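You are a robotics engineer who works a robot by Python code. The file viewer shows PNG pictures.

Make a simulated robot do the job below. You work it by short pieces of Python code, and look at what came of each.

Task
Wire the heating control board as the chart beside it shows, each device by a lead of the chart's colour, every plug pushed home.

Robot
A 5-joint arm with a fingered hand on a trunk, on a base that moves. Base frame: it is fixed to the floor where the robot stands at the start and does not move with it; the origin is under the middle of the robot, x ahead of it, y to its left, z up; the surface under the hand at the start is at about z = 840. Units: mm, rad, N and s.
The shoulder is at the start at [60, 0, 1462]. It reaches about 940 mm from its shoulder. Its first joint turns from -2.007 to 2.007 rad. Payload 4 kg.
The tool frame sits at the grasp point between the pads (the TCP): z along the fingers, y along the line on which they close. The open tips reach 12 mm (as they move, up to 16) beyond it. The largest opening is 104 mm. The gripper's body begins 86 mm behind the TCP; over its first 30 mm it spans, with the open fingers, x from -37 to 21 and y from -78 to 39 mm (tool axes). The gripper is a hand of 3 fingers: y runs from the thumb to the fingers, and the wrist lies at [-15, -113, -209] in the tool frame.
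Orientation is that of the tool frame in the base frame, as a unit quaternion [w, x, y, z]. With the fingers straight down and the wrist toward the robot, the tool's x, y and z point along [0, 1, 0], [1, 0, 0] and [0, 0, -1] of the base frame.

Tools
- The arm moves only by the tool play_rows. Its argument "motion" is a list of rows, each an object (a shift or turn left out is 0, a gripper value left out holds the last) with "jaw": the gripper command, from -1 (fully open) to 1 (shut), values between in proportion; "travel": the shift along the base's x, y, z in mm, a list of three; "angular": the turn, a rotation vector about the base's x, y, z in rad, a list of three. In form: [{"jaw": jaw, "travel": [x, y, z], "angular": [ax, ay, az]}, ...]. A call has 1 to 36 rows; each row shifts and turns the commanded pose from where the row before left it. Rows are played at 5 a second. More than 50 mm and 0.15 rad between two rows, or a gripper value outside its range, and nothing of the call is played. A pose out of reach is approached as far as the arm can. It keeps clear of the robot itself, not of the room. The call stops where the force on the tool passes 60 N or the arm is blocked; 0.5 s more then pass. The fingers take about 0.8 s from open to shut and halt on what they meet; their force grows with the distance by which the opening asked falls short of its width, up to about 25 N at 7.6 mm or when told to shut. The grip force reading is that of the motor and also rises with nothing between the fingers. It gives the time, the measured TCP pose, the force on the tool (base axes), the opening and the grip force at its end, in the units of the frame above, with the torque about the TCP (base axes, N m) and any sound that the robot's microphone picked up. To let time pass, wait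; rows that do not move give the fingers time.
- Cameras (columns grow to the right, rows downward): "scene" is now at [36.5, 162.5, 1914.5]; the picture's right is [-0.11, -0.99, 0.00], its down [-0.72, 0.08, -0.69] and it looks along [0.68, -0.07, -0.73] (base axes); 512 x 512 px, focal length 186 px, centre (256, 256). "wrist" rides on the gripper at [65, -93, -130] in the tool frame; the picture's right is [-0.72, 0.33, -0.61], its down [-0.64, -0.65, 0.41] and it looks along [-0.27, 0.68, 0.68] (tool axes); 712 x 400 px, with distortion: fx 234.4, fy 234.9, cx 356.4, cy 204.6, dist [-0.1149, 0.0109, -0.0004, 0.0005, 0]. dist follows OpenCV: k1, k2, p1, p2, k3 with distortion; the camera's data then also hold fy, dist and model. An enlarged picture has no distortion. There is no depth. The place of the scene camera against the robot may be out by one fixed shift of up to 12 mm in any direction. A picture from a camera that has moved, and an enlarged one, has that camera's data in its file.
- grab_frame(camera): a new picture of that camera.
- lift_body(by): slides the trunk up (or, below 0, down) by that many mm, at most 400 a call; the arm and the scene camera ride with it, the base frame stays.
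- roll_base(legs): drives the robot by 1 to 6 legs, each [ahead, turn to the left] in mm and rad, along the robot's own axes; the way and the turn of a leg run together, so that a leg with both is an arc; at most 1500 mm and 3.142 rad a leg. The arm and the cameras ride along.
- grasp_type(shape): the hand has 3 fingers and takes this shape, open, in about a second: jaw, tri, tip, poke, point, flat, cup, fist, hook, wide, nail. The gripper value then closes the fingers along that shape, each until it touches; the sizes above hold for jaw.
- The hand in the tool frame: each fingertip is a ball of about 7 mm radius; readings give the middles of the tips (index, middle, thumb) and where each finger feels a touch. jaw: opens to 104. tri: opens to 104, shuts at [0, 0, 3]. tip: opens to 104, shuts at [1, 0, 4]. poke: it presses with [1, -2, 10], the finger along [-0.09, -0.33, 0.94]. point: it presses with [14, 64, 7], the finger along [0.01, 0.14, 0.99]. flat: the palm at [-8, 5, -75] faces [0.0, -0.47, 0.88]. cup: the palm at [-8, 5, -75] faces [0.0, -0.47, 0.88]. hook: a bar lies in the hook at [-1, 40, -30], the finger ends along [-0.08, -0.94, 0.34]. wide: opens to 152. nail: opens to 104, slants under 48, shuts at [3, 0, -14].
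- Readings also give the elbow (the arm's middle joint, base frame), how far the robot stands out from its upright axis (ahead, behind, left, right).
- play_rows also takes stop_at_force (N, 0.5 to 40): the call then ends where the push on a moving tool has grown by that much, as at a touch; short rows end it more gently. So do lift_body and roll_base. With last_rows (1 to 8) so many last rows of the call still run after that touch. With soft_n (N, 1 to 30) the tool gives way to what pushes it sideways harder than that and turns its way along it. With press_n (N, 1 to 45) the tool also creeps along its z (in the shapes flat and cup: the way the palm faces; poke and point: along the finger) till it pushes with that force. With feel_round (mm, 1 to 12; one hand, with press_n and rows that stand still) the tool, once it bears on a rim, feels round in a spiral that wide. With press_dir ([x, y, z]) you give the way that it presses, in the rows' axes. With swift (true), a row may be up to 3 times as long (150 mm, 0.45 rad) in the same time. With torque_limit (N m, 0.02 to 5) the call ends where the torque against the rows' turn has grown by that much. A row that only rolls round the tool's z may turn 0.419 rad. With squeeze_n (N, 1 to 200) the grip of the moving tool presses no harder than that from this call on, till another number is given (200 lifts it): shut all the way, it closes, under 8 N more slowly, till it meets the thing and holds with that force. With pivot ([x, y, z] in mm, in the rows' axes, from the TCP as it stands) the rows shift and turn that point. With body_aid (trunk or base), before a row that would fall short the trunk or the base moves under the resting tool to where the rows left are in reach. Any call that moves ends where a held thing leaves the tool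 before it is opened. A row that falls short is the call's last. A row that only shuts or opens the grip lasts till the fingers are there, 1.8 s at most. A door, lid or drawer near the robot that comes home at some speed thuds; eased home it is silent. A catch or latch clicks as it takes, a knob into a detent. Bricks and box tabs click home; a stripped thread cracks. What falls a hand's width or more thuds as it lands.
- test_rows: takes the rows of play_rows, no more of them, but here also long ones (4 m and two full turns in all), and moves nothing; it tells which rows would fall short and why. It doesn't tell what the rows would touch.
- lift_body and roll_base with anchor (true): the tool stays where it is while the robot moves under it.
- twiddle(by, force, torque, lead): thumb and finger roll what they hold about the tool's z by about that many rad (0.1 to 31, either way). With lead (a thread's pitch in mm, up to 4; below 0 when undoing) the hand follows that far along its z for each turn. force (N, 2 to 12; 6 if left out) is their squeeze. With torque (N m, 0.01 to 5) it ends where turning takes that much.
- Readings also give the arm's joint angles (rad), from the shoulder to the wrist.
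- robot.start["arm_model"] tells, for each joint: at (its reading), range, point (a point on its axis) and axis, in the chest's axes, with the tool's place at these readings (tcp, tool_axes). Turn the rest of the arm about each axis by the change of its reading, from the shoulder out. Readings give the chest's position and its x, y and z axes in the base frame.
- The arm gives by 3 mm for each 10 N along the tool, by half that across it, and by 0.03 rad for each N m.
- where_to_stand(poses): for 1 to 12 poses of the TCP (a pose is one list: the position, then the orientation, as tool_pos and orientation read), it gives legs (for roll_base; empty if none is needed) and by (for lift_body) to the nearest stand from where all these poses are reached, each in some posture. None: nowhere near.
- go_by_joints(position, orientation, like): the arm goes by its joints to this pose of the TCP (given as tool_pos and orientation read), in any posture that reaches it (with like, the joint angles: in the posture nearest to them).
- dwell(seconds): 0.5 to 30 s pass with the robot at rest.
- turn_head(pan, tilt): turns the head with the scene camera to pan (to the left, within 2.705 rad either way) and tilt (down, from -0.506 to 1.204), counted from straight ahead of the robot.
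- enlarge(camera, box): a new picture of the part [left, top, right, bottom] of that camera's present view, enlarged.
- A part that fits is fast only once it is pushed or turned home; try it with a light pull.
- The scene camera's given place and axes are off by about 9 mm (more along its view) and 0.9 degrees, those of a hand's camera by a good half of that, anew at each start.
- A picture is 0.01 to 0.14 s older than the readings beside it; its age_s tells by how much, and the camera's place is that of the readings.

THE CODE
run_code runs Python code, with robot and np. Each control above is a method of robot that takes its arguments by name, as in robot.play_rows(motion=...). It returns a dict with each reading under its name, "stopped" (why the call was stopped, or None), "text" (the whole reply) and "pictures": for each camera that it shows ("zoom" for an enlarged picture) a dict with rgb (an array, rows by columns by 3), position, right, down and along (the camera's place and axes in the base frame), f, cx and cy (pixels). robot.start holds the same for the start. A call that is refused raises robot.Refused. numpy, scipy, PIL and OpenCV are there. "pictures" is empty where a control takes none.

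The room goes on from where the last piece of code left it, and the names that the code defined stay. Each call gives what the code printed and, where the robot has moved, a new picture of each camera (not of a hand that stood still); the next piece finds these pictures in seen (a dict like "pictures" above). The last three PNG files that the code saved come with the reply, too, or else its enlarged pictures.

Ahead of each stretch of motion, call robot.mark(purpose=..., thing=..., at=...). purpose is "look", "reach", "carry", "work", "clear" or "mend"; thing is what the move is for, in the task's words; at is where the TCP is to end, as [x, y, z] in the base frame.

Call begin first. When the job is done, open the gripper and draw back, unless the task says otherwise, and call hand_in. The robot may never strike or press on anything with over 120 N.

Request:
begin()

```text
The code runs in /workdir/runs/start0.
time_s: 0.0
tool_pos: [346.0, 26.5, 1020.7]
orientation: [0.154, 0.687, 0.686, 0.185]
contact_force: [0.0, -0.1, -1.1]
torque: [0.0, 0.05, -0.03]
grip_width: 103.6
gripper_force: 0.0
shape: jaw
fingertips: [[6.2, 57.8, 3.1], [-11.0, 58.6, 4.3], [0.0, -58.8, 1.7]]
joint angles: [-0.03, 1.621, 0.0, 2.398, 0.0, -2.011, 0.047]
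elbow: [395.6, 11.1, 1408.3]
trunk travel left (down, up): [-975.0, 15.0]
robot x, y, heading: [1.5, 0.9, 0.001]
stands out: [468.0, 286.0, 326.0, 326.0]
chest position: [-0.6, -0.0, 1461.4]
chest axes: [[1.0, 0.0, 0.0], [0.0, 1.0, -0.0001], [0.0, 0.0001, 1.0]]
head pan, tilt: [-0.11, 0.813]
at 0 s; pictures: scene, wrist
```

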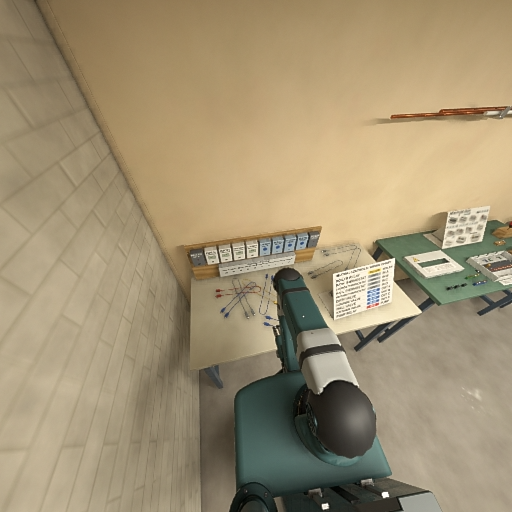

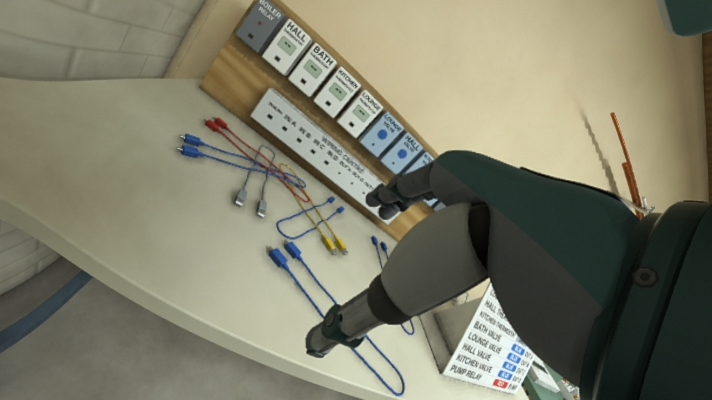

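```python
import cv2
from PIL import Image
print(robot.start.keys())
print(robot.start['arm_model'])
for k,v in robot.start['pictures'].items():
    print(k,{a:b for a,b in v.items() if a!='rgb'})
r=robot.enlarge(camera='scene',box=[325,250,405,330]); Image.fromarray(r['pictures']['zoom']['rgb']).save('chart.png')
print(r['text'])
r=robot.enlarge(camera='scene',box=[180,215,330,295]); Image.fromarray(r['pictures']['zoom']['rgb']).save('board.png')
r=robot.enlarge(camera='scene',box=[200,255,300,345]); Image.fromarray(r['pictures']['zoom']['rgb']).save('leads.png')
```

```text
dict_keys(['stopped', 'text', 'time_s', 'tool_pos', 'orientation', 'contact_force', 'torque', 'grip_width', 'gripper_force', 'shape', 'fingertips', 'joint angles', 'elbow', 'trunk travel left (down, up)', 'robot x, y, heading', 'stands out', 'chest position', 'chest axes', 'head pan, tilt', 'pictures', 'arm_model'])
{'at': [-0.03037, 1.62228, 0.0, 2.39861, 0.0, -2.0101, 0.0466], 'range': [[-1.95477, 1.95477], [-0.31416, 2.70526], [0.0, 0.0], [0.03491, 2.56563], [0.0, 0.0], [-2.00713, 2.00713], [-3.00197, 3.00197]], 'point': [[60.0, -0.1, -99.9], [60.0, -0.1, 0.1], [161.6, 3.0, -5.2], [396.8, 10.1, -54.7], [333.3, 8.2, -155.8], [147.6, 2.6, -309.6], [210.9, 4.5, -339.4]], 'axis': [[0.0, 0.0001, -1.0], [-0.0303, 0.9995, 0.0001], [0.0, 0.0, 0.0], [-0.0303, 0.9995, 0.0001], [0.0, 0.0, 0.0], [-0.0303, 0.9995, 0.0001], [0.9044, 0.0275, -0.4259]], 'slides': [False, False, False, False, False, False, False], 'tcp': [345.3, 25.3, -441.1], 'tool_axes': [[-0.0104, 0.9991, 0.0423], [0.885, -0.0105, 0.4655], [0.4655, 0.0423, -0.884]]}
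scene {'position': array([  36.5,  162.5, 1914.5]), 'right': array([-1.089e-01, -9.941e-01,  1.000e-04]), 'down': array([-0.7218,  0.079 , -0.6875]), 'along': array([ 0.6834, -0.0749, -0.7262]), 'f': 186.1, 'cx': 256.0, 'cy': 256.0, 'age_s': 0.017}
wrist {'position': array([ 201.7,   85.7, 1095.5]), 'right': array([ 0.0104, -0.7478,  0.6638]), 'down': array([-0.3845, -0.6158, -0.6878]), 'along': array([ 0.923 , -0.2481, -0.2939]), 'f': 234.4, 'cx': 356.4, 'cy': 204.6, 'fy': 234.9, 'dist': array([-0.1149,  0.0109, -0.0004,  0.0005,  0.    ]), 'model': 'radial', 'age_s': 0.019}
6.40 times; it has an f, cx and cy of its own
at 0 s; pictures: chart.png, board.png, leads.png
```

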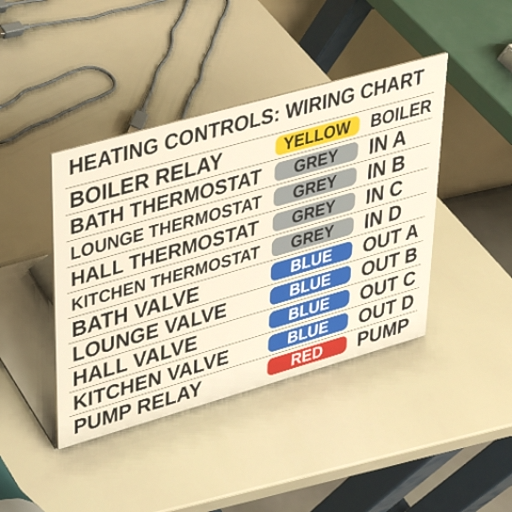

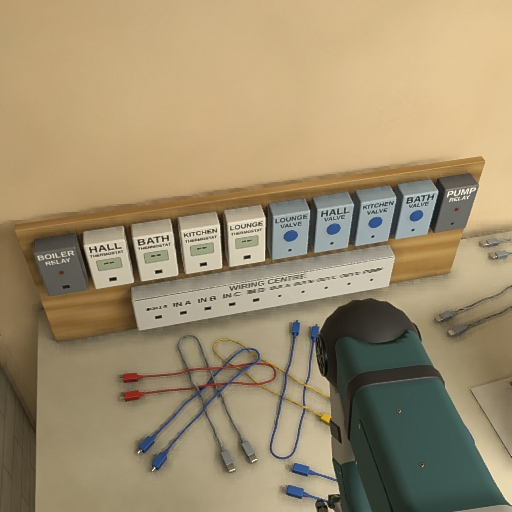

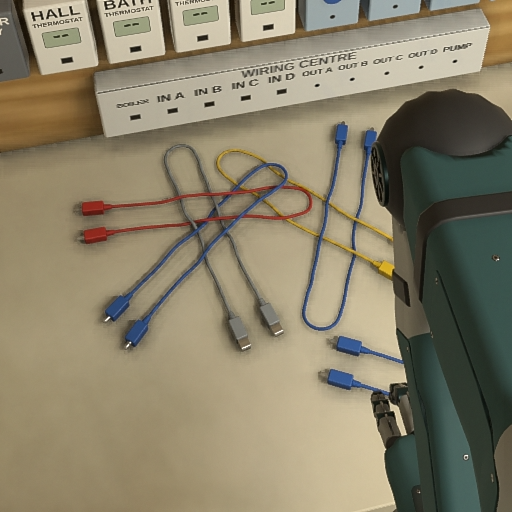

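```python
def zoom(cam,box,name=None):
    r=robot.enlarge(camera=cam,box=box); p=r['pictures']['zoom']
    if name: Image.fromarray(p['rgb']).save(name)
    return p
z1=zoom('scene',[185,225,260,300],'a.png')
z2=zoom('scene',[250,215,325,290],'b.png')
z3=zoom('scene',[295,225,375,305],'c.png')
print({a:b for a,b in z1.items() if a!='rgb'})
```

```text
{'position': array([  36.5,  162.5, 1914.5]), 'right': array([-1.089e-01, -9.941e-01,  1.000e-04]), 'down': array([-0.7218,  0.079 , -0.6875]), 'along': array([ 0.6834, -0.0749, -0.7262]), 'f': 1270.8, 'cx': 484.7, 'cy': 211.6, 'age_s': 0.017}
at 0 s; pictures: a.png, b.png, c.png
```

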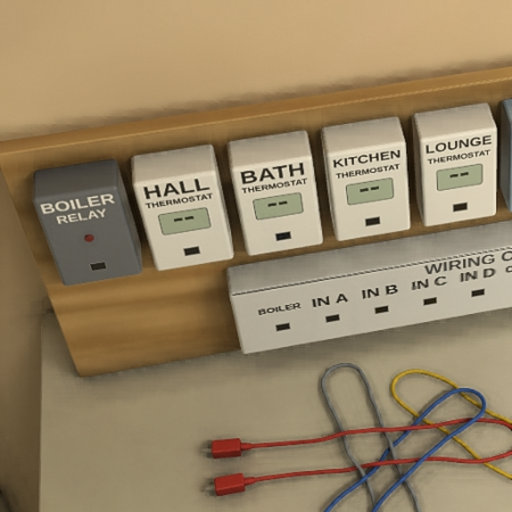

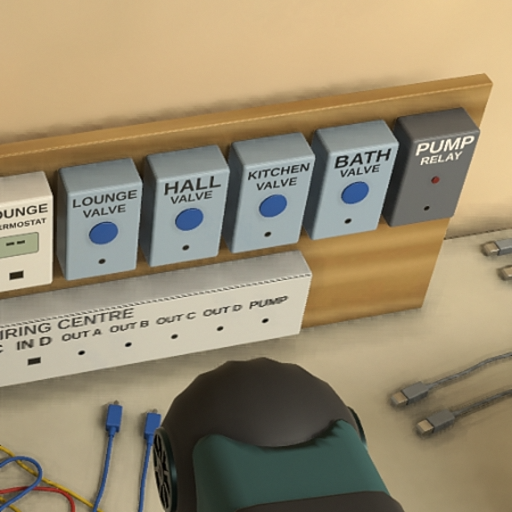

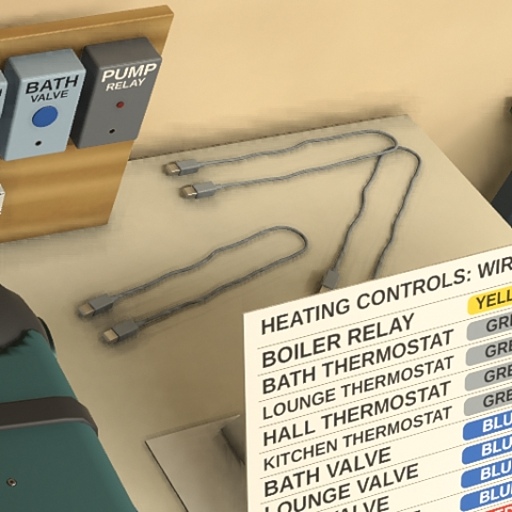

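```python
w1=zoom('wrist',[230,0,440,210],'a.png')
w2=zoom('wrist',[170,100,360,290],'b.png')
w3=zoom('wrist',[250,180,450,400],'c.png')
print({a:b for a,b in w1.items() if a!='rgb'}, w1['rgb'].shape)
```

```text
{'position': array([ 201.7,   85.7, 1095.5]), 'right': array([ 0.0104, -0.7478,  0.6638]), 'down': array([-0.3845, -0.6158, -0.6878]), 'along': array([ 0.923 , -0.2481, -0.2939]), 'f': 383.3, 'cx': 399.4, 'cy': 388.5, 'age_s': 0.019} (398, 712, 3)
at 0 s; pictures: a.png, b.png, c.png
```

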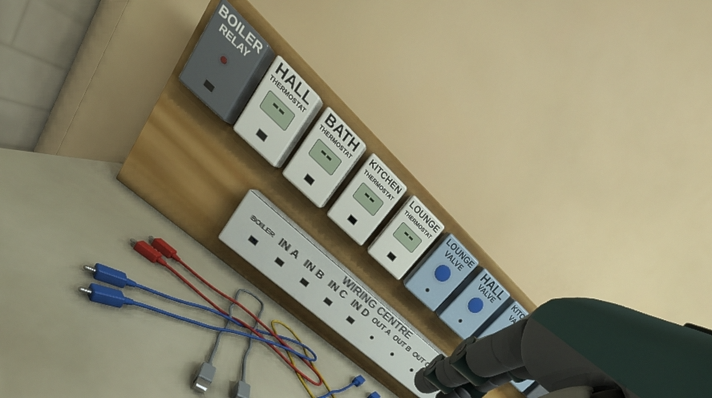

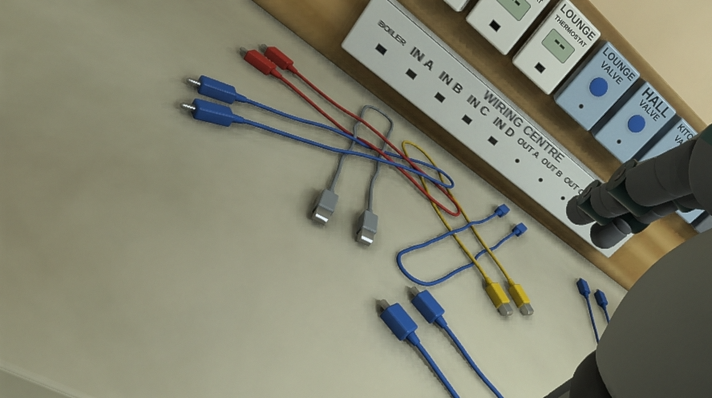

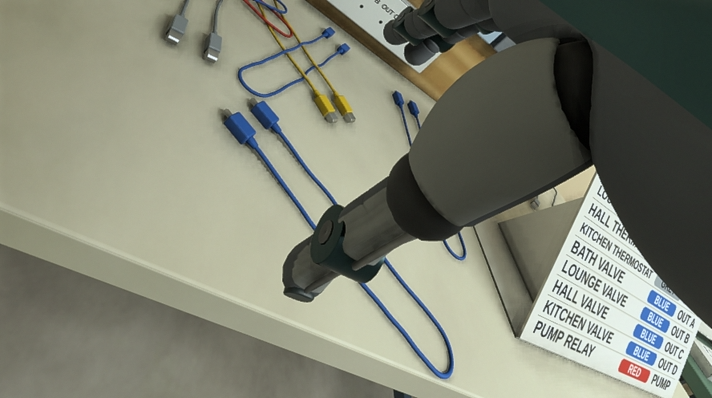

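```python
import time, os
from scipy.spatial.transform import Rotation as Rot
np.set_printoptions(precision=1,suppress=True,linewidth=160)
def ray(p,u,v):
    if 'dist' in p:
        K=np.array([[p['f'],0,p['cx']],[0,p['fy'],p['cy']],[0,0,1]])
        x,y=cv2.undistortPointsIter(np.array([[[u,v]]],float),K,np.array(p['dist']),None,None,(3,100,1e-9))[0,0]
    else:
        x=(u-p['cx'])/p['f'];y=(v-p['cy'])/p['f']
    d=x*np.array(p['right'])+y*np.array(p['down'])+np.array(p['along'])
    return np.array(p['position'],float),d/np.linalg.norm(d)
def onz(p,u,v,z=840):
    o,d=ray(p,u,v);return o+d*(z-o[2])/d[2]
def tri(*obs):
    A=np.zeros((3,3));b=np.zeros(3);rs=[ray(*o) for o in obs]
    for o,d in rs:
        M=np.eye(3)-np.outer(d,d);A+=M;b+=M@o
    X=np.linalg.solve(A,b)
    return X,[round(float(np.linalg.norm(np.cross(X-o,d))),1) for o,d in rs]
for n,a,b in [('boilerrelay',(98,266),(209,86)),('hall',(192,251),(262,134)),('bath',(283,236),(309,180)),('kit',(373,221),(352,220)),('lounge',(460,207),(391,256)),('BOILER',(283,327),(253,241)),('A',(333,318),(279,262)),('B',(381,309),(304,282)),('C',(430,301),(328,302)),('D',(478,293),(350,320)),('red1',(226,448),(164,248)),('red2',(229,485),(148,252)),('corner',(79,376),(117,178))]:
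    print(n,*tri((z1,*a),(w1,*b)))
S=robot.start['pictures']['scene']
for n,a in [('table NL',(191,370)),('table FL',(191,272)),('table NR',(421,313)),('FR',(358,243)),('chartL',(334,320)),('chartR',(391,303)),('wall',(200,400))]:
    print(n,onz(S,*a))
for a in [(200,400),(200,480),(197,372)]: print(onz(S,*a,z=0))
```

```text
boilerrelay [ 827.7  414.1 1051.6] [14.5, 14.5]
hall [ 833.4  330.6 1053.1] [13.5, 13.5]
bath [ 843.3  248.6 1050.6] [13.1, 13.1]
kit [ 851.1  166.2 1050.5] [11.9, 11.9]
lounge [ 858.2   84.9 1050.9] [10.9, 10.9]
BOILER [838.9 263.2 924.2] [13.2, 13.2]
A [843.  214.4 924.8] [12.1, 12.1]
B [847.7 166.3 925.5] [12.0, 12.0]
C [851.7 116.9 925.3] [11.7, 11.7]
D [855.6  68.8 925.5] [10.7, 10.7]
red1 [750.  326.6 858.2] [13.5, 13.5]
red2 [708.9 322.7 857.5] [13.6, 13.6]
corner [860.2 478.7 853.2] [16.1, 16.1]
table NL [298.  462.8 840. ]
table FL [938.7 544.4 840. ]
table NR [ 456.1 -906.7  840. ]
FR [1104.7 -828.3  840. ]
chartL [ 471.3 -355.9  840. ]
chartR [ 540.6 -764.3  840. ]
wall [171.1 406.2 840. ]
[276.4 596.7   0. ]
[-151.6  556.     0. ]
[480.8 642.5   0. ]
at 0 s; pictures: none, as the robot has not moved
```

```python
a=zoom('scene',[180,300,440,512],'a.png')
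b=zoom('scene',[310,270,450,410],'b.png')
c=zoom('scene',[170,330,290,450],'c.png')
for z in (200,300,400,500):
    print(z,[onz(S,u,v,z) for u,v in [(235,400),(237,480),(245,386),(280,373),(390,472)]])
print(os.listdir('.'), os.cpu_count())
```

```text
200 [array([223.4, 296.6, 200. ]), array([-155.8,  296.8,  200. ]), array([300.3, 218. , 200. ]), array([355.5, -64.6, 200. ]), array([-225.4, -623.8,  200. ])]
300 [array([212.5, 288.8, 300. ]), array([-144.6,  288.9,  300. ]), array([284.9, 214.8, 300. ]), array([336.9, -51.3, 300. ]), array([-210.1, -578. ,  300. ])]
400 [array([201.6, 281. , 400. ]), array([-133.4,  281.1,  400. ]), array([269.5, 211.5, 400. ]), array([318.3, -38.1, 400. ]), array([-194.8, -532.1,  400. ])]
500 [array([190.7, 273.1, 500. ]), array([-122.2,  273.3,  500. ]), array([254.1, 208.3, 500. ]), array([299.7, -24.9, 500. ]), array([-179.5, -486.2,  500. ])]
['now.json', '.link', '.new', 'a.png', '.mark', 'leads.png', 'c.png', '.shown', 'board.png', 'chart.png', 'printed.txt', 'pics', 'b.png'] 2
at 0 s; pictures: a.png, b.png, c.png
```

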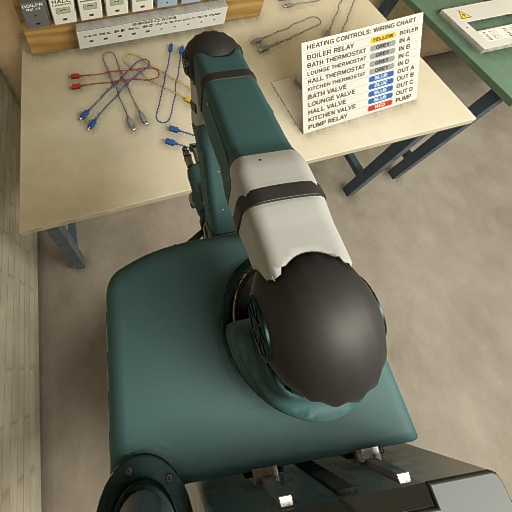

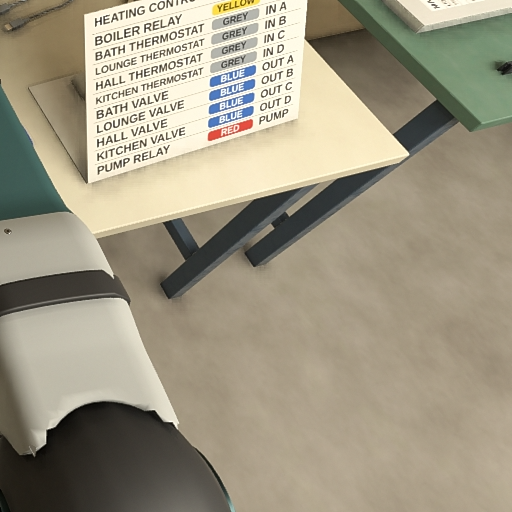

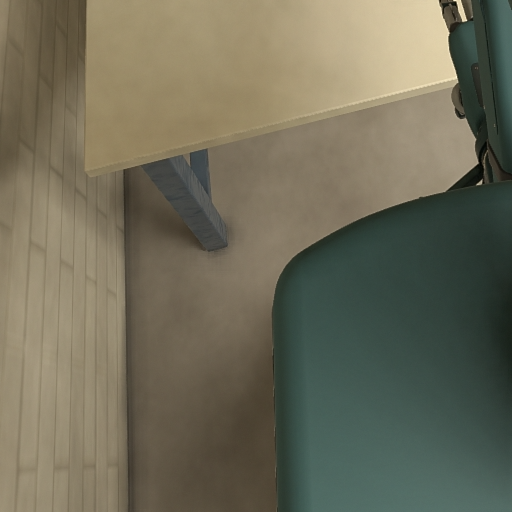

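```python
pa=zoom('wrist',[250,225,330,280],'a.png')
pb=zoom('wrist',[210,175,300,230],'b.png')
pc=zoom('wrist',[160,110,250,165],'c.png')
for p in (pa,pb,pc): print(p['f'],p['cx'],p['cy'],p['rgb'].shape)
print(onz(S,215,388,0),onz(S,356,350,0),onz(S,381,342,0))
```

```text
1609.9 827.2 -140.0 (398, 712, 3)
1613.2 1082.0 213.4 (398, 712, 3)
1416.0 1357.0 642.9 (398, 712, 3)
[344.7 478.2   0. ] [ 500.8 -852.7    0. ] [  544.  -1132.6     0. ]
at 0 s; pictures: a.png, b.png, c.png
```

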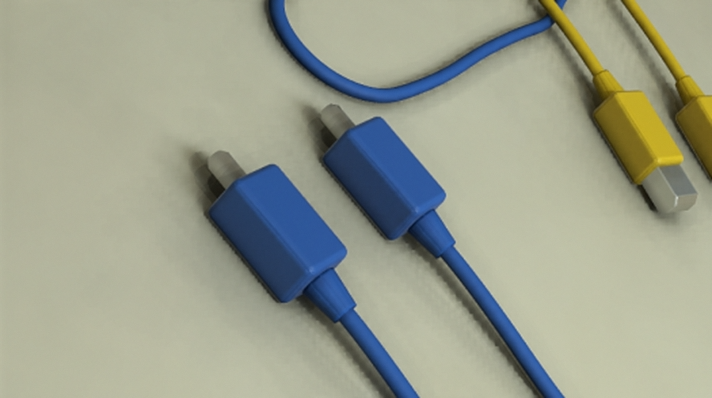

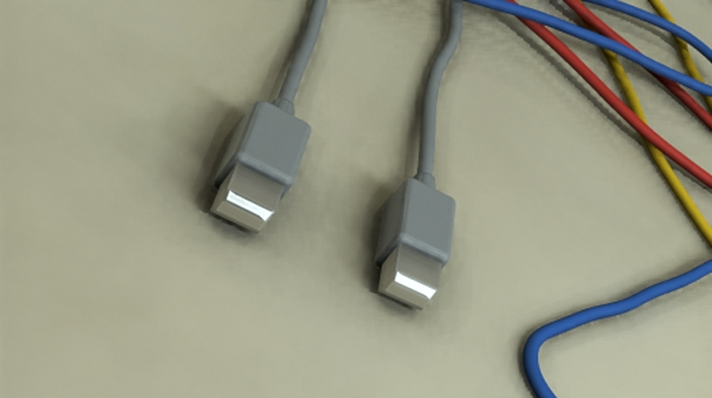

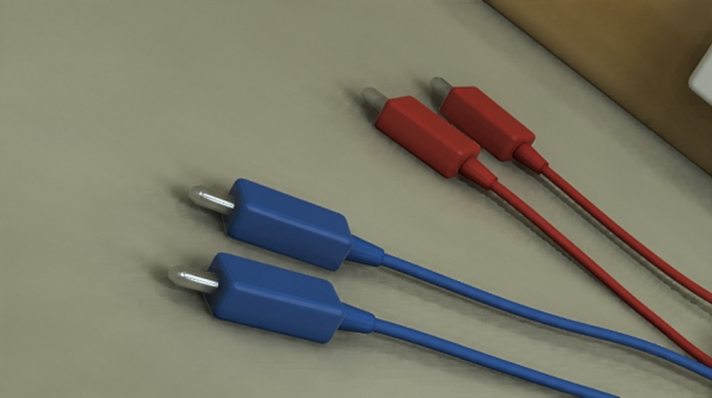

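```python
pd=zoom('wrist',[300,220,370,265],'a.png')
pe=zoom('wrist',[285,125,375,185],'b.png')
pf=zoom('wrist',[235,10,335,80],'c.png')
```

```text
at 0 s; pictures: a.png, b.png, c.png
```

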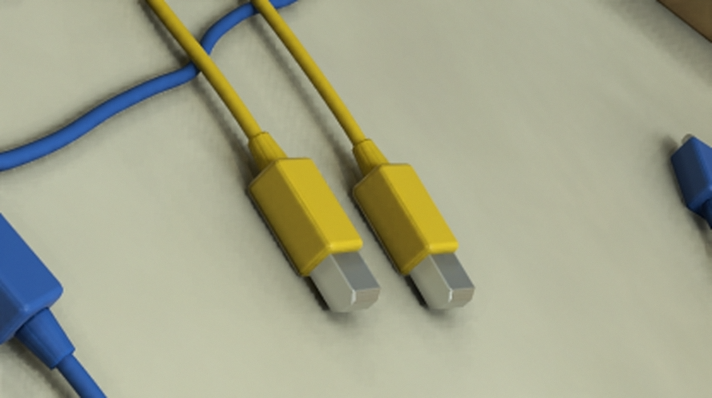

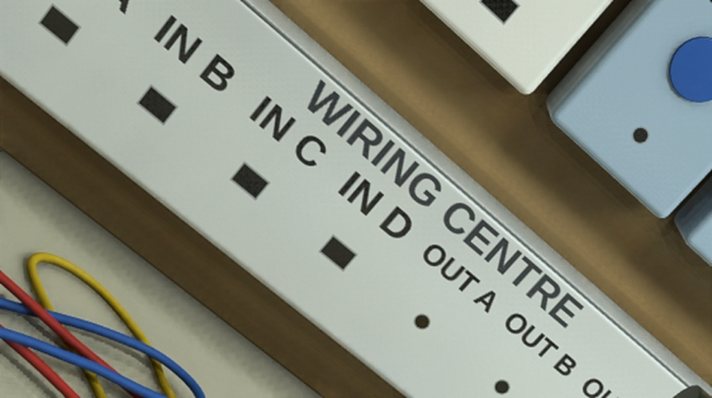

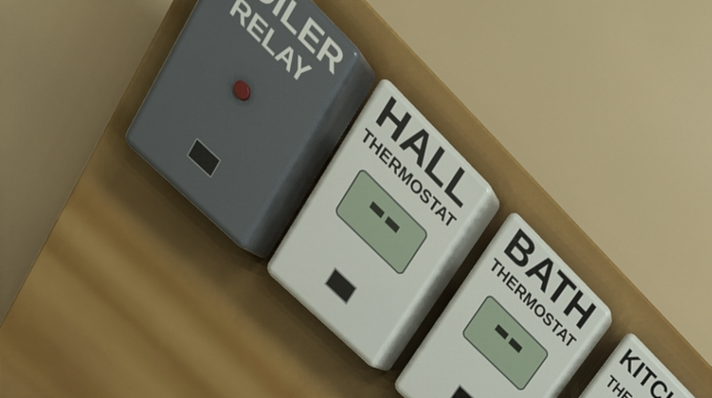

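```python
lib=r'''
import numpy as np, cv2, pickle, time
from PIL import Image
from scipy.spatial.transform import Rotation as Rot
from scipy.optimize import least_squares
def unit(v):
    v=np.array(v,float);return v/np.linalg.norm(v)
def q2R(q): return Rot.from_quat([q[1],q[2],q[3],q[0]]).as_matrix()
def R2q(R):
    q=Rot.from_matrix(R).as_quat();return [float(q[3]),float(q[0]),float(q[1]),float(q[2])]
def rv(v): return Rot.from_rotvec(np.array(v,float)).as_matrix()
def Rx(a): return rv([a,0,0])
def Ry(a): return rv([0,a,0])
def Rz(a): return rv([0,0,a])
def camR(p):
    M=np.array([p['right'],p['down'],p['along']],float).T
    U,_,V=np.linalg.svd(M);return U@V
def nrm(p,u,v):
    if 'dist' in p:
        K=np.array([[p['f'],0,p['cx']],[0,p['fy'],p['cy']],[0,0,1]])
        return cv2.undistortPointsIter(np.array([[[u,v]]],float),K,np.array(p['dist']),None,None,(3,100,1e-9))[0,0]
    return np.array([(u-p['cx'])/p['f'],(v-p['cy'])/p['f']])
def pix(p,xy):
    xy=np.array(xy,float);x=xy[...,0];y=xy[...,1]
    if 'dist' in p:
        k1,k2,p1,p2,k3=p['dist'];r2=x*x+y*y;d=1+k1*r2+k2*r2*r2
        return np.stack([p['cx']+p['f']*(x*d+2*p1*x*y+p2*(r2+2*x*x)),p['cy']+p['fy']*(y*d+p1*(r2+2*y*y)+2*p2*x*y)],-1)
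    return np.stack([p['cx']+p['f']*x,p['cy']+p['f']*y],-1)
def blob(p,u,v,rad):
    g=p['rgb'].astype(float).mean(2);H,W=g.shape
    u0,v0=int(round(u)),int(round(v));r=int(rad)
    if u0-r<0 or v0-r<0 or u0+r>=W or v0+r>=H: return None
    w=g[v0-r:v0+r+1,u0-r:u0+r+1]
    bg=np.median(np.r_[w[0],w[-1],w[:,0],w[:,-1]]);lo=np.percentile(cv2.GaussianBlur(w,(0,0),0.8),0.5)
    if bg-lo<12: return None
    m=(w<(bg+lo)/2).astype(np.uint8)
    n,lab,st,ce=cv2.connectedComponentsWithStats(m)
    if n<2: return None
    d=np.hypot(ce[1:,0]-r,ce[1:,1]-r)+1e3*(st[1:,4]<5)
    i=1+int(np.argmin(d));x,y,ww,hh,ar=st[i]
    if x==0 or y==0 or x+ww>=2*r+1 or y+hh>=2*r+1: return None
    mk=cv2.dilate((lab==i).astype(np.uint8),np.ones((3,3),np.uint8))
    wt=np.clip(((bg-w)/(bg-lo)-0.2)/0.6,0,1)*mk
    yy,xx=np.mgrid[:2*r+1,:2*r+1]
    return (wt*xx).sum()/wt.sum()+u0-r,(wt*yy).sum()/wt.sum()+v0-r,wt.sum()
'''
open('lib0.py','w').write(lib);exec(lib)
W0=robot.start['pictures']['wrist']
OBS=[]  # dict(cam,view,pos,R,k,xy,f)
sc={0:(z1,98,266),1:(z1,192,251),2:(z1,283,236),3:(z1,373,221),4:(z1,460,207),10:(z1,283,327),11:(z1,333,318),12:(z1,381,309),13:(z1,430,301),14:(z1,478,293),
5:(z2,102,261),6:(z2,185,247),7:(z2,267,234),8:(z2,348,221),9:(z2,427,208),15:(z2,81,353),16:(z2,128,344),17:(z2,174,336),18:(z2,220,328),19:(z2,265,320)}
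for k,(p,u,v) in sc.items():
    b=blob(p,u,v,12 if k%10<5 else 7);print(k,np.round(b,1) if b else None,end='; ')
    if b: OBS.append(dict(cam='scene',view=0,pos=np.array(p['position']),R=camR(p),k=k,xy=nrm(p,b[0],b[1]),f=p['f'],area=b[2]))
print()
wr={0:(209,86),1:(262,134),2:(309,180),3:(352,220),4:(391,256),5:(427,289),6:(460,321),10:(253,241),11:(279,262),12:(304,282),13:(328,302),14:(350,320),15:(372,338),16:(392,355),17:(412,371)}
for k,(u,v) in wr.items():
    xy=nrm(w1,u,v);c=pix(W0,xy)
    p=zoom('wrist',[c[0]-59,max(c[1]-33,0),c[0]+59,max(c[1]-33,0)+66]);uv=pix(p,xy)
    b=blob(p,*uv,28 if k%10<5 else 16);print(k,uv,np.round(b,1) if b else None)
    if b: OBS.append(dict(cam='wrist',view=0,pos=np.array(p['position']),R=camR(p),k=k,xy=nrm(p,b[0],b[1]),f=p['f'],area=b[2]))
Image.fromarray(p['rgb']).save('a.png')
```

```text
0 [ 97.8 265.9  87.9]; 1 [191.4 250.6 104.5]; 2 [282.8 235.7  99.6]; 3 [372.2 221.   97.8]; 4 [459.7 206.6  94.7]; 10 [282.5 326.6  78.4]; 11 [332.1 317.9  76.6]; 12 [381.2 309.2  74.2]; 13 [429.6 300.8  73.3]; 14 [477.5 292.4  72.7]; 5 [101.5 260.9  24.4]; 6 [185.3 247.2  23.7]; 7 [267.3 233.8  22.2]; 8 [347.5 220.6  21.8]; 9 [426.2 207.7  16.6]; 15 [ 81.1 352.4  20.4]; 16 [127.8 344.2  20.4]; 17 [174.  336.1  20.6]; 18 [219.6 328.2  19.8]; 19 [264.8 320.2  19.7]; 
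0 [385.3 225.9] [384.6 225.2 433.6]
1 [377.6 219.5] [376.1 222.  573.7]
2 [370.6 213.9] [370.9 211.8 605.9]
3 [363.1 209.9] [363.4 208.4 599.1]
4 [357.4 205.2] [358.5 205.8 574.4]
5 [352.6 204.7] [353.5 206.8 142.5]
6 [349.3 203.9] [349.9 201.6 127.1]
10 [375.  212.2] [374.8 209.2 529.7]
11 [371.7 209.9] [372.6 208.7 536.3]
12 [368.3 207.3] [368.6 207.2 523. ]
13 [364.9 206.1] [364.4 203.6 509. ]
14 [361.7 204. ] [362.3 202.8 490.5]
15 [358.7 202.4] [357.4 199.1 136.5]
16 [356.8 200.8] [356.4 196.3 129.2]
17 [354.9 199.5] [352.8 194.7 120.9]
at 0 s; pictures: a.png
```

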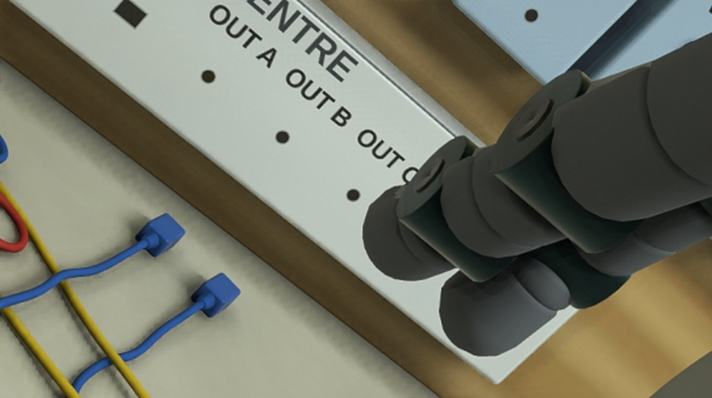

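```python
lib=r'''
CAL=dict(b=np.array([858.,45.,0.1,915.,1040.,49.,82.,0.,0.]),scene=np.zeros(6),wrist=np.zeros(6),shift=np.zeros(3))
def board(b=None):
    b=CAL['b'] if b is None else b
    n=np.array([np.cos(b[2]),np.sin(b[2]),0]);l=np.array([-n[1],n[0],0]);o=np.array([b[0],b[1],0.])
    P=[o+l*(b[7]+(4.5-i)*b[6])+n*b[8]+[0,0,b[4]] for i in range(10)]+[o+l*((4.5-i)*b[5])+[0,0,b[3]] for i in range(10)]
    return np.array(P),n,l,o
def truecam(cam,pos,R,C=None):
    C=CAL if C is None else C
    e=C[cam];P=np.array(pos,float)+R@e[:3]
    if cam=='scene': P=P+C['shift']
    return P,R@rv(e[3:])
def whichcam(p): return 'scene' if p['rgb'].shape[0]==p['rgb'].shape[1] else 'wrist'
def cam(p):
    P,R=truecam(whichcam(p),p['position'],camR(p))
    return P,R
def ray(p,u,v):
    P,R=cam(p);return P,unit(R@np.r_[nrm(p,u,v),1])
def proj(p,X):
    P,R=cam(p);c=(np.array(X,float)-P)@R
    return pix(p,c[...,:2]/c[...,2:3])
def onz(p,u,v,z):
    o,d=ray(p,u,v);return o+d*(z-o[2])/d[2]
def tri(*obs):
    A=np.zeros((3,3));b=np.zeros(3);rs=[ray(*o) for o in obs]
    for o,d in rs:
        M=np.eye(3)-np.outer(d,d);A+=M;b+=M@o
    X=np.linalg.solve(A,b)
    return X,[round(float(np.linalg.norm(np.cross(X-o,d))),1) for o,d in rs]
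def bundle(extra=None,verbose=True,apply=True):
    views=sorted({(o['cam'],o['view']) for o in OBS});vi={v:i for i,v in enumerate(views)}
    G=[[o for o in OBS if (o['cam'],o['view'])==v] for v in views]
    G=[(g[0],np.array([o['k'] for o in g]),np.array([o['xy'] for o in g]),np.array([o['f'] for o in g])) for g in G]
    def un(x): return dict(b=x[:9],scene=x[9:15],wrist=x[15:21],shift=x[21:24])
    def res(x,det=False):
        C=un(x);P=board(C['b'])[0];r=[];D=[]
        for i,(o,ks,xy,f) in enumerate(G):
            dv=x[24+6*i:30+6*i]
            pos,R=truecam(o['cam'],o['pos'],o['R'],C);pos=pos+dv[:3];R=rv(dv[3:])@R
            c=(P[ks]-pos)@R;e=(c[:,:2]/c[:,2:]-xy)*f[:,None]+0.0
            r.append((e/0.35).ravel());r.append(dv/np.r_[[0.6]*3,[0.002]*3]);D.append((views[i],len(ks),round(float(np.sqrt((e**2).mean())),2),np.round(dv[:3],1),np.round(dv[3:]*1000,1)))
        r+=[C['scene']/np.r_[5,5,8,[0.01]*3],C['wrist']/np.r_[3,3,4.5,[0.0055]*3],C['shift']/6]
        if extra: r.append(extra(C))
        return D if det else np.concatenate(r)
    x0=np.r_[CAL['b'],CAL['scene'],CAL['wrist'],CAL['shift'],np.zeros(6*len(views))]
    s=least_squares(res,x0,loss='soft_l1',f_scale=3,x_scale='jac')
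    C=un(s.x)
    if apply: CAL.update({k:v.copy() for k,v in C.items()})
    if verbose:
        sd=np.sqrt(np.diag(np.linalg.pinv(s.jac.T@s.jac)))
        with np.printoptions(precision=4):
            print('b',C['b'],'\n sd',sd[:9]);print('scene',C['scene'],C['shift']);print('wrist',C['wrist'],'\n sd',sd[15:21])
        for d in res(s.x,True)[-8:]: print(d)
    return s
'''
open('lib1.py','w').write(lib);exec(lib)
s=bundle()
print(board()[0])
for n,a,b in [('red1',(226,448),(164,248)),('red2',(229,485),(148,252)),('corner',(79,376),(117,178))]:
    print(n,*tri((z1,*a),(w1,*b)))
```

```text
b [ 882.0929   34.7453    0.1045  920.1076 1049.9644   49.9737   83.9829   -0.0863    0.0687] 
 sd [10.3123  4.7562  0.0053  5.7462  4.8751  0.6469  1.0638  0.1413  0.8256]
scene [ 2.4034 -1.5807  2.0797  0.0088  0.0093  0.0082] [ 2.0719 -3.7416  0.7108]
wrist [-0.8114 -0.2443 -1.4711  0.0017 -0.0001 -0.0076] 
 sd [2.9082 2.9195 4.248  0.0049 0.0046 0.0029]
(('scene', 0), 20, 0.03, array([ 0., -0.,  0.]), array([-0.1, -0.3, -0.5]))
(('wrist', 0), 15, 0.12, array([-0.,  0., -0.]), array([-0.8,  0.1,  0.4]))
[[ 842.7  410.5 1050. ]
 [ 851.5  327.  1050. ]
 [ 860.3  243.5 1050. ]
 [ 869.   160.  1050. ]
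 [ 877.8   76.4 1050. ]
 [ 886.6   -7.1 1050. ]
 [ 895.3  -90.6 1050. ]
 [ 904.1 -174.1 1050. ]
 [ 912.8 -257.7 1050. ]
 [ 921.6 -341.2 1050. ]
 [ 858.6  258.4  920.1]
 [ 863.8  208.7  920.1]
 [ 869.1  159.   920.1]
 [ 874.3  109.3  920.1]
 [ 879.5   59.6  920.1]
 [ 884.7    9.9  920.1]
 [ 889.9  -39.8  920.1]
 [ 895.1  -89.5  920.1]
 [ 900.3 -139.2  920.1]
 [ 905.6 -188.9  920.1]]
red1 [767.4 322.3 851.9] [0.6, 0.6]
red2 [725.3 318.5 851.4] [1.0, 1.0]
corner [878.  475.4 847.6] [1.4, 1.4]
at 0 s; pictures: none, as the robot has not moved
```

```python
lib=r'''
from scipy.ndimage import map_coordinates
from scipy.spatial import ConvexHull
DIM={'round':dict(L=30.,W=16.,H=14.,r=1.5,Lt=13.,rt=3.,Ls=11.,r1=4.2,r2=3.),'rect':dict(L=30.,W=16.,H=14.,r=1.5,Lt=13.,wt=13.,ht=9.,ch=2.,Ls=11.,r1=4.2,r2=3.)}
_sp=np.array([[np.cos(a)*np.cos(b),np.sin(a)*np.cos(b),np.sin(b)] for a in np.linspace(0,np.pi/2,4) for b in np.linspace(0,np.pi/2,4)[:3]]+[[0,0,1]])
_sg=np.array([[i,j,k] for i in(-1,1) for j in(-1,1) for k in(-1,1)])
_an=np.linspace(0,2*np.pi,24,endpoint=False)
def ring(x,r): return np.c_[np.full(24,x),r*np.cos(_an),r*np.sin(_an)]
def parts(kind,D=None):
    D=DIM[kind] if D is None else D
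    h=np.array([D['L'],D['W'],D['H']])/2;r=D['r']
    body=np.concatenate([(h-r+r*_sp)*s for s in _sg]);x0=h[0];x1=x0+D['Lt']
    if kind=='round': tip=np.r_[ring(x0,D['rt']),ring(x1-D.get('cl',2.5),D['rt']),ring(x1,D.get('re',1.3))]
    else:
        rc=lambda x,a,b:np.array([[x,i*a,j*b] for i in(-1,1) for j in(-1,1)])
        tip=np.r_[rc(x0,D['wt']/2,D['ht']/2),rc(x1-D.get('cl',D['ch']),D['wt']/2,D['ht']/2),rc(x1,D['wt']/2-D['ch'],D['ht']/2-D['ch'])]
    sr=np.r_[ring(-x0,D['r1']),ring(-x0-D['Ls'],D['r2'])]
    return [body,tip,sr]
def silsamples(p,PS,X,R,step=4,occl=None):
    U=[proj(p,X+q@R.T) for q in PS];Hs=[ConvexHull(u).vertices for u in U]
    cp=(cam(p)[0]-X)@R;Lh=PS[0][:,0].max()
    out=[]
    for i,(u,h) in enumerate(zip(U,Hs)):
        acc=0
        for a,b in zip(h,np.roll(h,-1)):
            d=u[b]-u[a];L=np.linalg.norm(d)
            if L<1e-6: continue
            nn=np.array([d[1],-d[0]])/L
            while acc<L:
                t=acc/L;acc+=step;q=u[a]+t*d;ok=True
                x=(PS[i][a]*(1-t)+PS[i][b]*t)[0]
                for j in range(len(PS)):
                    if j==i: continue
                    if cv2.pointPolygonTest(U[j][Hs[j]].astype(np.float32),(float(q[0]),float(q[1])),True)>-2:
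                        front=(j==0 and ((i==1 and cp[0]>Lh and x>Lh+1) or (i==2 and cp[0]<-Lh and x<-Lh-1)))
                        if not front: ok=False
                if i==2 and x<PS[2][:,0].min()+0.3: ok=False
                if ok and occl is not None and occl(q): ok=False
                if ok: out.append((i,a,b,t,q[0],q[1],nn[0],nn[1]))
            acc-=L
    return np.array(out)
def edgesearch(img,Sm,rng):
    s=np.arange(-rng-1,rng+1.01,0.5);q=Sm[:,4:6];nn=Sm[:,6:8];tt=np.c_[-nn[:,1],nn[:,0]];V=0
    for k in(-1.5,0,1.5):
        P=q[:,None]+s[None,:,None]*nn[:,None]+k*tt[:,None]
        V=V+np.stack([map_coordinates(img[...,c],[P[...,1],P[...,0]],order=1,mode='nearest') for c in range(img.shape[2])],-1)/3
    g=np.linalg.norm(V[:,4:]-V[:,:-4],axis=2);s=s[2:-2]
    sc=g*np.exp(-0.5*(s/(0.7*rng+0.5))**2);j=np.argmax(sc,1);jj=np.clip(j,1,len(s)-2);I=np.arange(len(j))
    den=g[I,jj-1]-2*g[I,jj]+g[I,jj+1];off=np.where(den<-1e-6,0.5*(g[I,jj-1]-g[I,jj+1])/np.where(den<-1e-6,den,-1),0)
    H,W=img.shape[:2];ins=(q[:,0]>2)&(q[:,1]>2)&(q[:,0]<W-3)&(q[:,1]<H-3)
    return s[jj]+0.5*np.clip(off,-1,1),g[I,jj]*ins
def feat(p):
    f=cv2.GaussianBlur(p['rgb'].astype(np.float32),(0,0),0.7);m=f.mean(2,keepdims=True)
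    return np.concatenate([m*0.8,(f-m)/(m+40)*260],2)
def fitplug(views,kind,X,R,free='table',dims=(),rngs=(10,7,5,4,3,2,2),prior=None,D=None,useparts=(0,1,2)):
    # views: list of (picture, occlusion function or None)
    D=dict(DIM[kind] if D is None else D);X=np.array(X,float);R=R.copy();X0=X.copy();R0=R.copy()
    idx={'table':[0,1,5],'tablez':[0,1,2,5],'all':[0,1,2,3,4,5]}[free] if isinstance(free,str) else free
    F=[feat(p) for p,_ in views]
    for rng in rngs:
        PS=parts(kind,D);T=[]
        for (p,oc),f in zip(views,F):
            sc=p['f']/np.linalg.norm(cam(p)[0]-X)
            Sm=silsamples(p,PS,X,R,step=max(2,sc*0.9),occl=oc)
            if len(Sm)==0: continue
            Sm=Sm[np.isin(Sm[:,0],useparts)]
            d,g=edgesearch(f,Sm,max(1.5,rng*min(1,sc/4)));T.append((p,Sm,Sm[:,4:6]+d[:,None]*Sm[:,6:8],np.clip((g-3)/15,0,1)))
        def st(x):
            v=np.zeros(6);v[idx]=x[:len(idx)];D2=dict(D)
            for k,a in zip(dims,x[len(idx):]): D2[k]=D[k]+a
            return X+v[:3],rv(v[3:]*0.03)@R,D2
        def res(x):
            X2,R2,D2=st(x);P2=parts(kind,D2) if dims else PS;A=np.concatenate(P2);of=np.r_[0,np.cumsum([len(q) for q in P2])];r=[]
            for p,Sm,tg,w in T:
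                o=of[Sm[:,0].astype(int)];t=Sm[:,3:4];q=A[o+Sm[:,1].astype(int)]*(1-t)+A[o+Sm[:,2].astype(int)]*t
                r.append(((proj(p,X2+q@R2.T)-tg)*Sm[:,6:8]).sum(1)*w)
            r.append(x*0.05)
            if prior is not None: r.append(prior(X2,R2))
            return np.concatenate(r)
        s=least_squares(res,np.zeros(len(idx)+len(dims)),loss='cauchy',f_scale=max(0.6,rng*0.3))
        X,R,D=st(s.x)
    r=s.fun[:sum(len(t[1]) for t in T)]
    return dict(X=X,R=R,D=D,kind=kind,n=len(r),med=float(np.median(np.abs(r))),good=float(np.mean(np.abs(r)<0.8)),cov=np.linalg.pinv(s.jac.T@s.jac))
def draw(p,fits,name=None,img=None,pts=(),k=1):
    im=(p['rgb'] if img is None else img).copy()
    if k!=1 and img is None: im=cv2.resize(im,None,fx=k,fy=k,interpolation=cv2.INTER_CUBIC)
    for f in fits:
        for q in parts(f['kind'],f.get('D')):
            u=(proj(p,f['X']+q@f['R'].T)+0.5)*k-0.5;h=ConvexHull(u).vertices
            cv2.polylines(im,[np.round(u[h]*16).astype(np.int32)],True,(255,0,255),1,cv2.LINE_AA,4)
    for X in pts:
        u=(proj(p,X)+0.5)*k-0.5;cv2.drawMarker(im,(int(round(u[0])),int(round(u[1]))),(0,255,0),cv2.MARKER_CROSS,9,1)
    if name: Image.fromarray(im).save(name)
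    return im
def guess(p,front,rear,z):
    a=onz(p,*front,z);b=onz(p,*rear,z);d=a-b
    return a,b,np.arctan2(d[1],d[0])
'''
open('lib2.py','w').write(lib);exec(lib)
def ex(C):
    b=C['b'];return np.array([(b[5]-50)/0.005,(b[6]-84)/0.01,(b[4]-b[3]-130)/0.2,b[7]/0.2,b[8]/0.3])
s=bundle(ex)
ZT=844.
def initfit(p,kind,tip,srend,**kw):
    a,b,th=guess(p,tip,srend,ZT+7);X=(a+b)/2-np.array([np.cos(th),np.sin(th),0])*1
    print('len',np.linalg.norm(a-b))
    return fitplug([(p,None)],kind,X,Rz(th),**kw)
dr=('L','W','H','Lt','rt','Ls','r1','r2')
f1=initfit(pa,'round',(215,155),(348,315),dims=dr);f2=initfit(pa,'round',(328,108),(447,252),dims=dr);draw(pa,[f1,f2],'a.png')
f3=initfit(pc,'round',(168,272),(376,324),dims=dr);f4=initfit(pc,'round',(188,193),(383,259),dims=dr);draw(pc,[f3,f4],'b.png')
dq=('L','W','H','Lt','wt','ht','Ls')
f5=initfit(pd,'rect',(365,300),(258,137),dims=dq);f6=initfit(pd,'rect',(460,298),(362,143),dims=dq);draw(pd,[f5,f6],'c.png')
for f in (f1,f2,f3,f4,f5,f6): print(f['X'],{k:round(float(v),1) for k,v in f['D'].items()},round(f['med'],2),round(f['good'],2))
```

```text
b [ 882.3432   34.6958    0.1046  919.3674 1049.3248   49.9999   84.0003   -0.0417   -0.0171] 
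 sd [4.0242 4.6819 0.0053 3.7583 3.7315 0.0049 0.0099 0.0852 0.2745]
scene [ 2.3321 -1.376   2.2765  0.0089  0.0094  0.0082] [ 1.9458 -3.6212  0.4313]
wrist [-0.7427 -0.2866 -1.4366  0.001  -0.0007 -0.008 ] 
 sd [2.8516 2.8324 4.1068 0.0042 0.0041 0.0026]
(('scene', 0), 20, 0.03, array([ 0., -0.,  0.]), array([-0.1, -0.3, -0.5]))
(('wrist', 0), 15, 0.12, array([-0.,  0., -0.]), array([-0.8,  0.2,  0.4]))
len 47.33340962744313
len 47.218115566138486
len 49.51264853305594
len 48.8146452329581
len 50.638816339558446
len 51.395716762623124
[498.9  36.5 851. ] {'L': 29.5, 'W': 14.6, 'H': 12.2, 'r': 1.5, 'Lt': 9.7, 'rt': 2.7, 'Ls': 12.9, 'r1': 3.9, 'r2': 2.0} 0.16 0.93
[536.9  18.7 851. ] {'L': 32.1, 'W': 14.5, 'H': 12.2, 'r': 1.5, 'Lt': 23.1, 'rt': 2.7, 'Ls': 9.6, 'r1': 3.7, 'r2': 1.6} 0.14 0.88
[585.5 268.5 851. ] {'L': 26.4, 'W': 13.0, 'H': 13.3, 'r': 1.5, 'Lt': 13.9, 'rt': 1.2, 'Ls': -30.5, 'r1': 11.4, 'r2': 6.8} 0.15 0.9
[610.2 299.6 851. ] {'L': -4.5, 'W': 14.3, 'H': 12.0, 'r': 1.5, 'Lt': 16.4, 'rt': 1.8, 'Ls': -0.3, 'r1': 6.2, 'r2': 7.5} 0.05 0.96
[628.  -46.2 851. ] {'L': 27.7, 'W': 13.6, 'H': 12.9, 'r': 1.5, 'Lt': 13.5, 'wt': 12.2, 'ht': 7.5, 'ch': 2.0, 'Ls': 8.8, 'r1': 4.2, 'r2': 3.0} 0.27 0.99
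[658.  -75.4 851. ] {'L': 28.0, 'W': 13.1, 'H': 13.1, 'r': 1.5, 'Lt': 13.5, 'wt': 12.8, 'ht': 7.2, 'ch': 2.0, 'Ls': 9.1, 'r1': 4.2, 'r2': 3.0} 0.2 0.98
at 0 s; pictures: a.png, b.png, c.png
```

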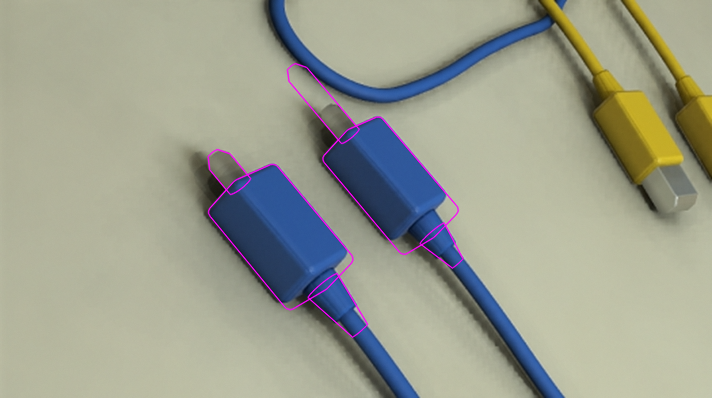

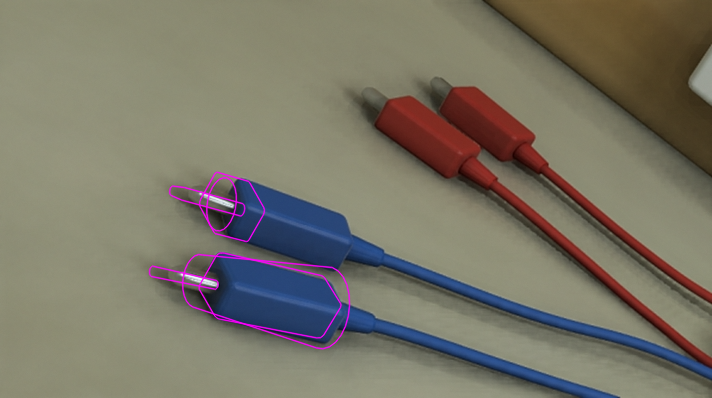

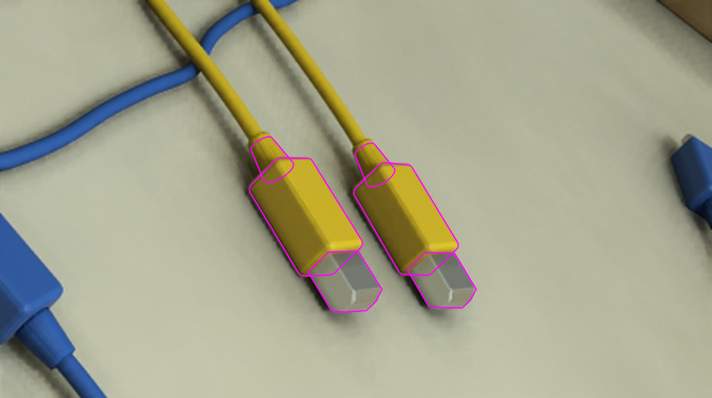

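```python
DIM['round'].update(L=26,W=14,H=12,Lt=12,rt=2.75,Ls=9,r1=3.8,r2=2.6,r=1.2)
DIM['rect'].update(L=27,W=14,H=12,Lt=13,wt=12,ht=8,Ls=9,r1=3.8,r2=2.6,r=1.2,ch=1.5,cl=2.5)
def initfit(p,kind,tip,srend,dims=(),**kw):
    a,b,th=guess(p,tip,srend,ZT+6);X=(a+b)/2-np.array([np.cos(th),np.sin(th),0])*1.5
    f=fitplug([(p,None)],kind,X,Rz(th),**kw)
    if dims: f=fitplug([(p,None)],kind,f['X'],f['R'],dims=dims,rngs=(4,3,2,2),**kw)
    return f
f1=initfit(pa,'round',(215,155),(348,315),dims=dr);f2=initfit(pa,'round',(328,108),(447,252),dims=dr);draw(pa,[f1,f2],'a.png')
f3=initfit(pc,'round',(168,272),(376,324),dims=dr);f4=initfit(pc,'round',(188,193),(383,259),dims=dr)
f7=initfit(pc,'round',(366,92),(494,184),dims=dr);f8=initfit(pc,'round',(434,81),(544,168),dims=dr);draw(pc,[f3,f4,f7,f8],'b.png')
f5=initfit(pd,'rect',(365,300),(258,137),dims=dq);f6=initfit(pd,'rect',(460,298),(362,143),dims=dq)
f9=initfit(pb,'rect',(238,220),(286,102),dims=dq);f10=initfit(pb,'rect',(404,297),(426,178),dims=dq);draw(pb,[f9,f10],'c.png')
for f in (f1,f2,f3,f4,f7,f8,f5,f6,f9,f10): print(f['X'],round(np.degrees(np.arctan2(f['R'][1,0],f['R'][0,0]))),{k:round(float(v),1) for k,v in f['D'].items()},round(f['med'],2),round(f['good'],2))
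```

```text
[500.5  37.2 850. ] 67 {'L': 27.5, 'W': 14.4, 'H': 12.1, 'r': 1.2, 'Lt': 10.0, 'rt': 2.7, 'Ls': 1.1, 'r1': 4.1, 'r2': 4.0} 0.09 0.92
[539.2  20.5 850. ] 66 {'L': 27.4, 'W': 14.0, 'H': 12.3, 'r': 1.2, 'Lt': 9.6, 'rt': 2.7, 'Ls': 10.6, 'r1': 4.1, 'r2': 2.8} 0.15 0.95
[587.  268.2 850. ] 142 {'L': 27.0, 'W': 14.2, 'H': 12.4, 'r': 1.2, 'Lt': 10.2, 'rt': 2.7, 'Ls': 3.0, 'r1': 4.1, 'r2': 3.7} 0.07 1.0
[622.4 291.1 850. ] 136 {'L': 26.6, 'W': 14.3, 'H': 12.3, 'r': 1.2, 'Lt': 10.7, 'rt': 2.7, 'Ls': 4.6, 'r1': 4.1, 'r2': 3.5} 0.08 0.99
[729.1 319.5 850. ] 95 {'L': 27.3, 'W': 14.3, 'H': 12.2, 'r': 1.2, 'Lt': 9.7, 'rt': 2.7, 'Ls': 8.3, 'r1': 4.0, 'r2': 3.0} 0.12 0.99
[771.4 323.3 850. ] 89 {'L': 27.3, 'W': 14.2, 'H': 12.3, 'r': 1.2, 'Lt': 9.9, 'rt': 2.7, 'Ls': 7.6, 'r1': 4.1, 'r2': 3.1} 0.1 0.93
[629.7 -46.7 850. ] -133 {'L': 27.6, 'W': 13.5, 'H': 12.8, 'r': 1.2, 'Lt': 13.4, 'wt': 12.7, 'ht': 7.3, 'ch': 1.5, 'Ls': 14.6, 'r1': 3.8, 'r2': 2.6, 'cl': 2.5} 0.31 0.98
[659.9 -76.1 850. ] -136 {'L': 27.9, 'W': 13.1, 'H': 12.9, 'r': 1.2, 'Lt': 13.4, 'wt': 13.0, 'ht': 7.1, 'ch': 1.5, 'Ls': 14.7, 'r1': 3.8, 'r2': 2.6, 'cl': 2.5} 0.2 0.93
[573.7 147.6 850. ] -162 {'L': 26.4, 'W': 13.8, 'H': 16.0, 'r': 1.2, 'Lt': 9.2, 'wt': 11.5, 'ht': 11.6, 'ch': 1.5, 'Ls': 15.6, 'r1': 3.8, 'r2': 2.6, 'cl': 2.5} 0.2 0.94
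[589.  109.3 850. ] -160 {'L': 27.2, 'W': 14.5, 'H': 12.5, 'r': 1.2, 'Lt': 13.4, 'wt': 11.7, 'ht': 8.4, 'ch': 1.5, 'Ls': 14.7, 'r1': 3.8, 'r2': 2.6, 'cl': 2.5} 0.13 0.95
at 0 s; pictures: a.png, b.png, c.png
```

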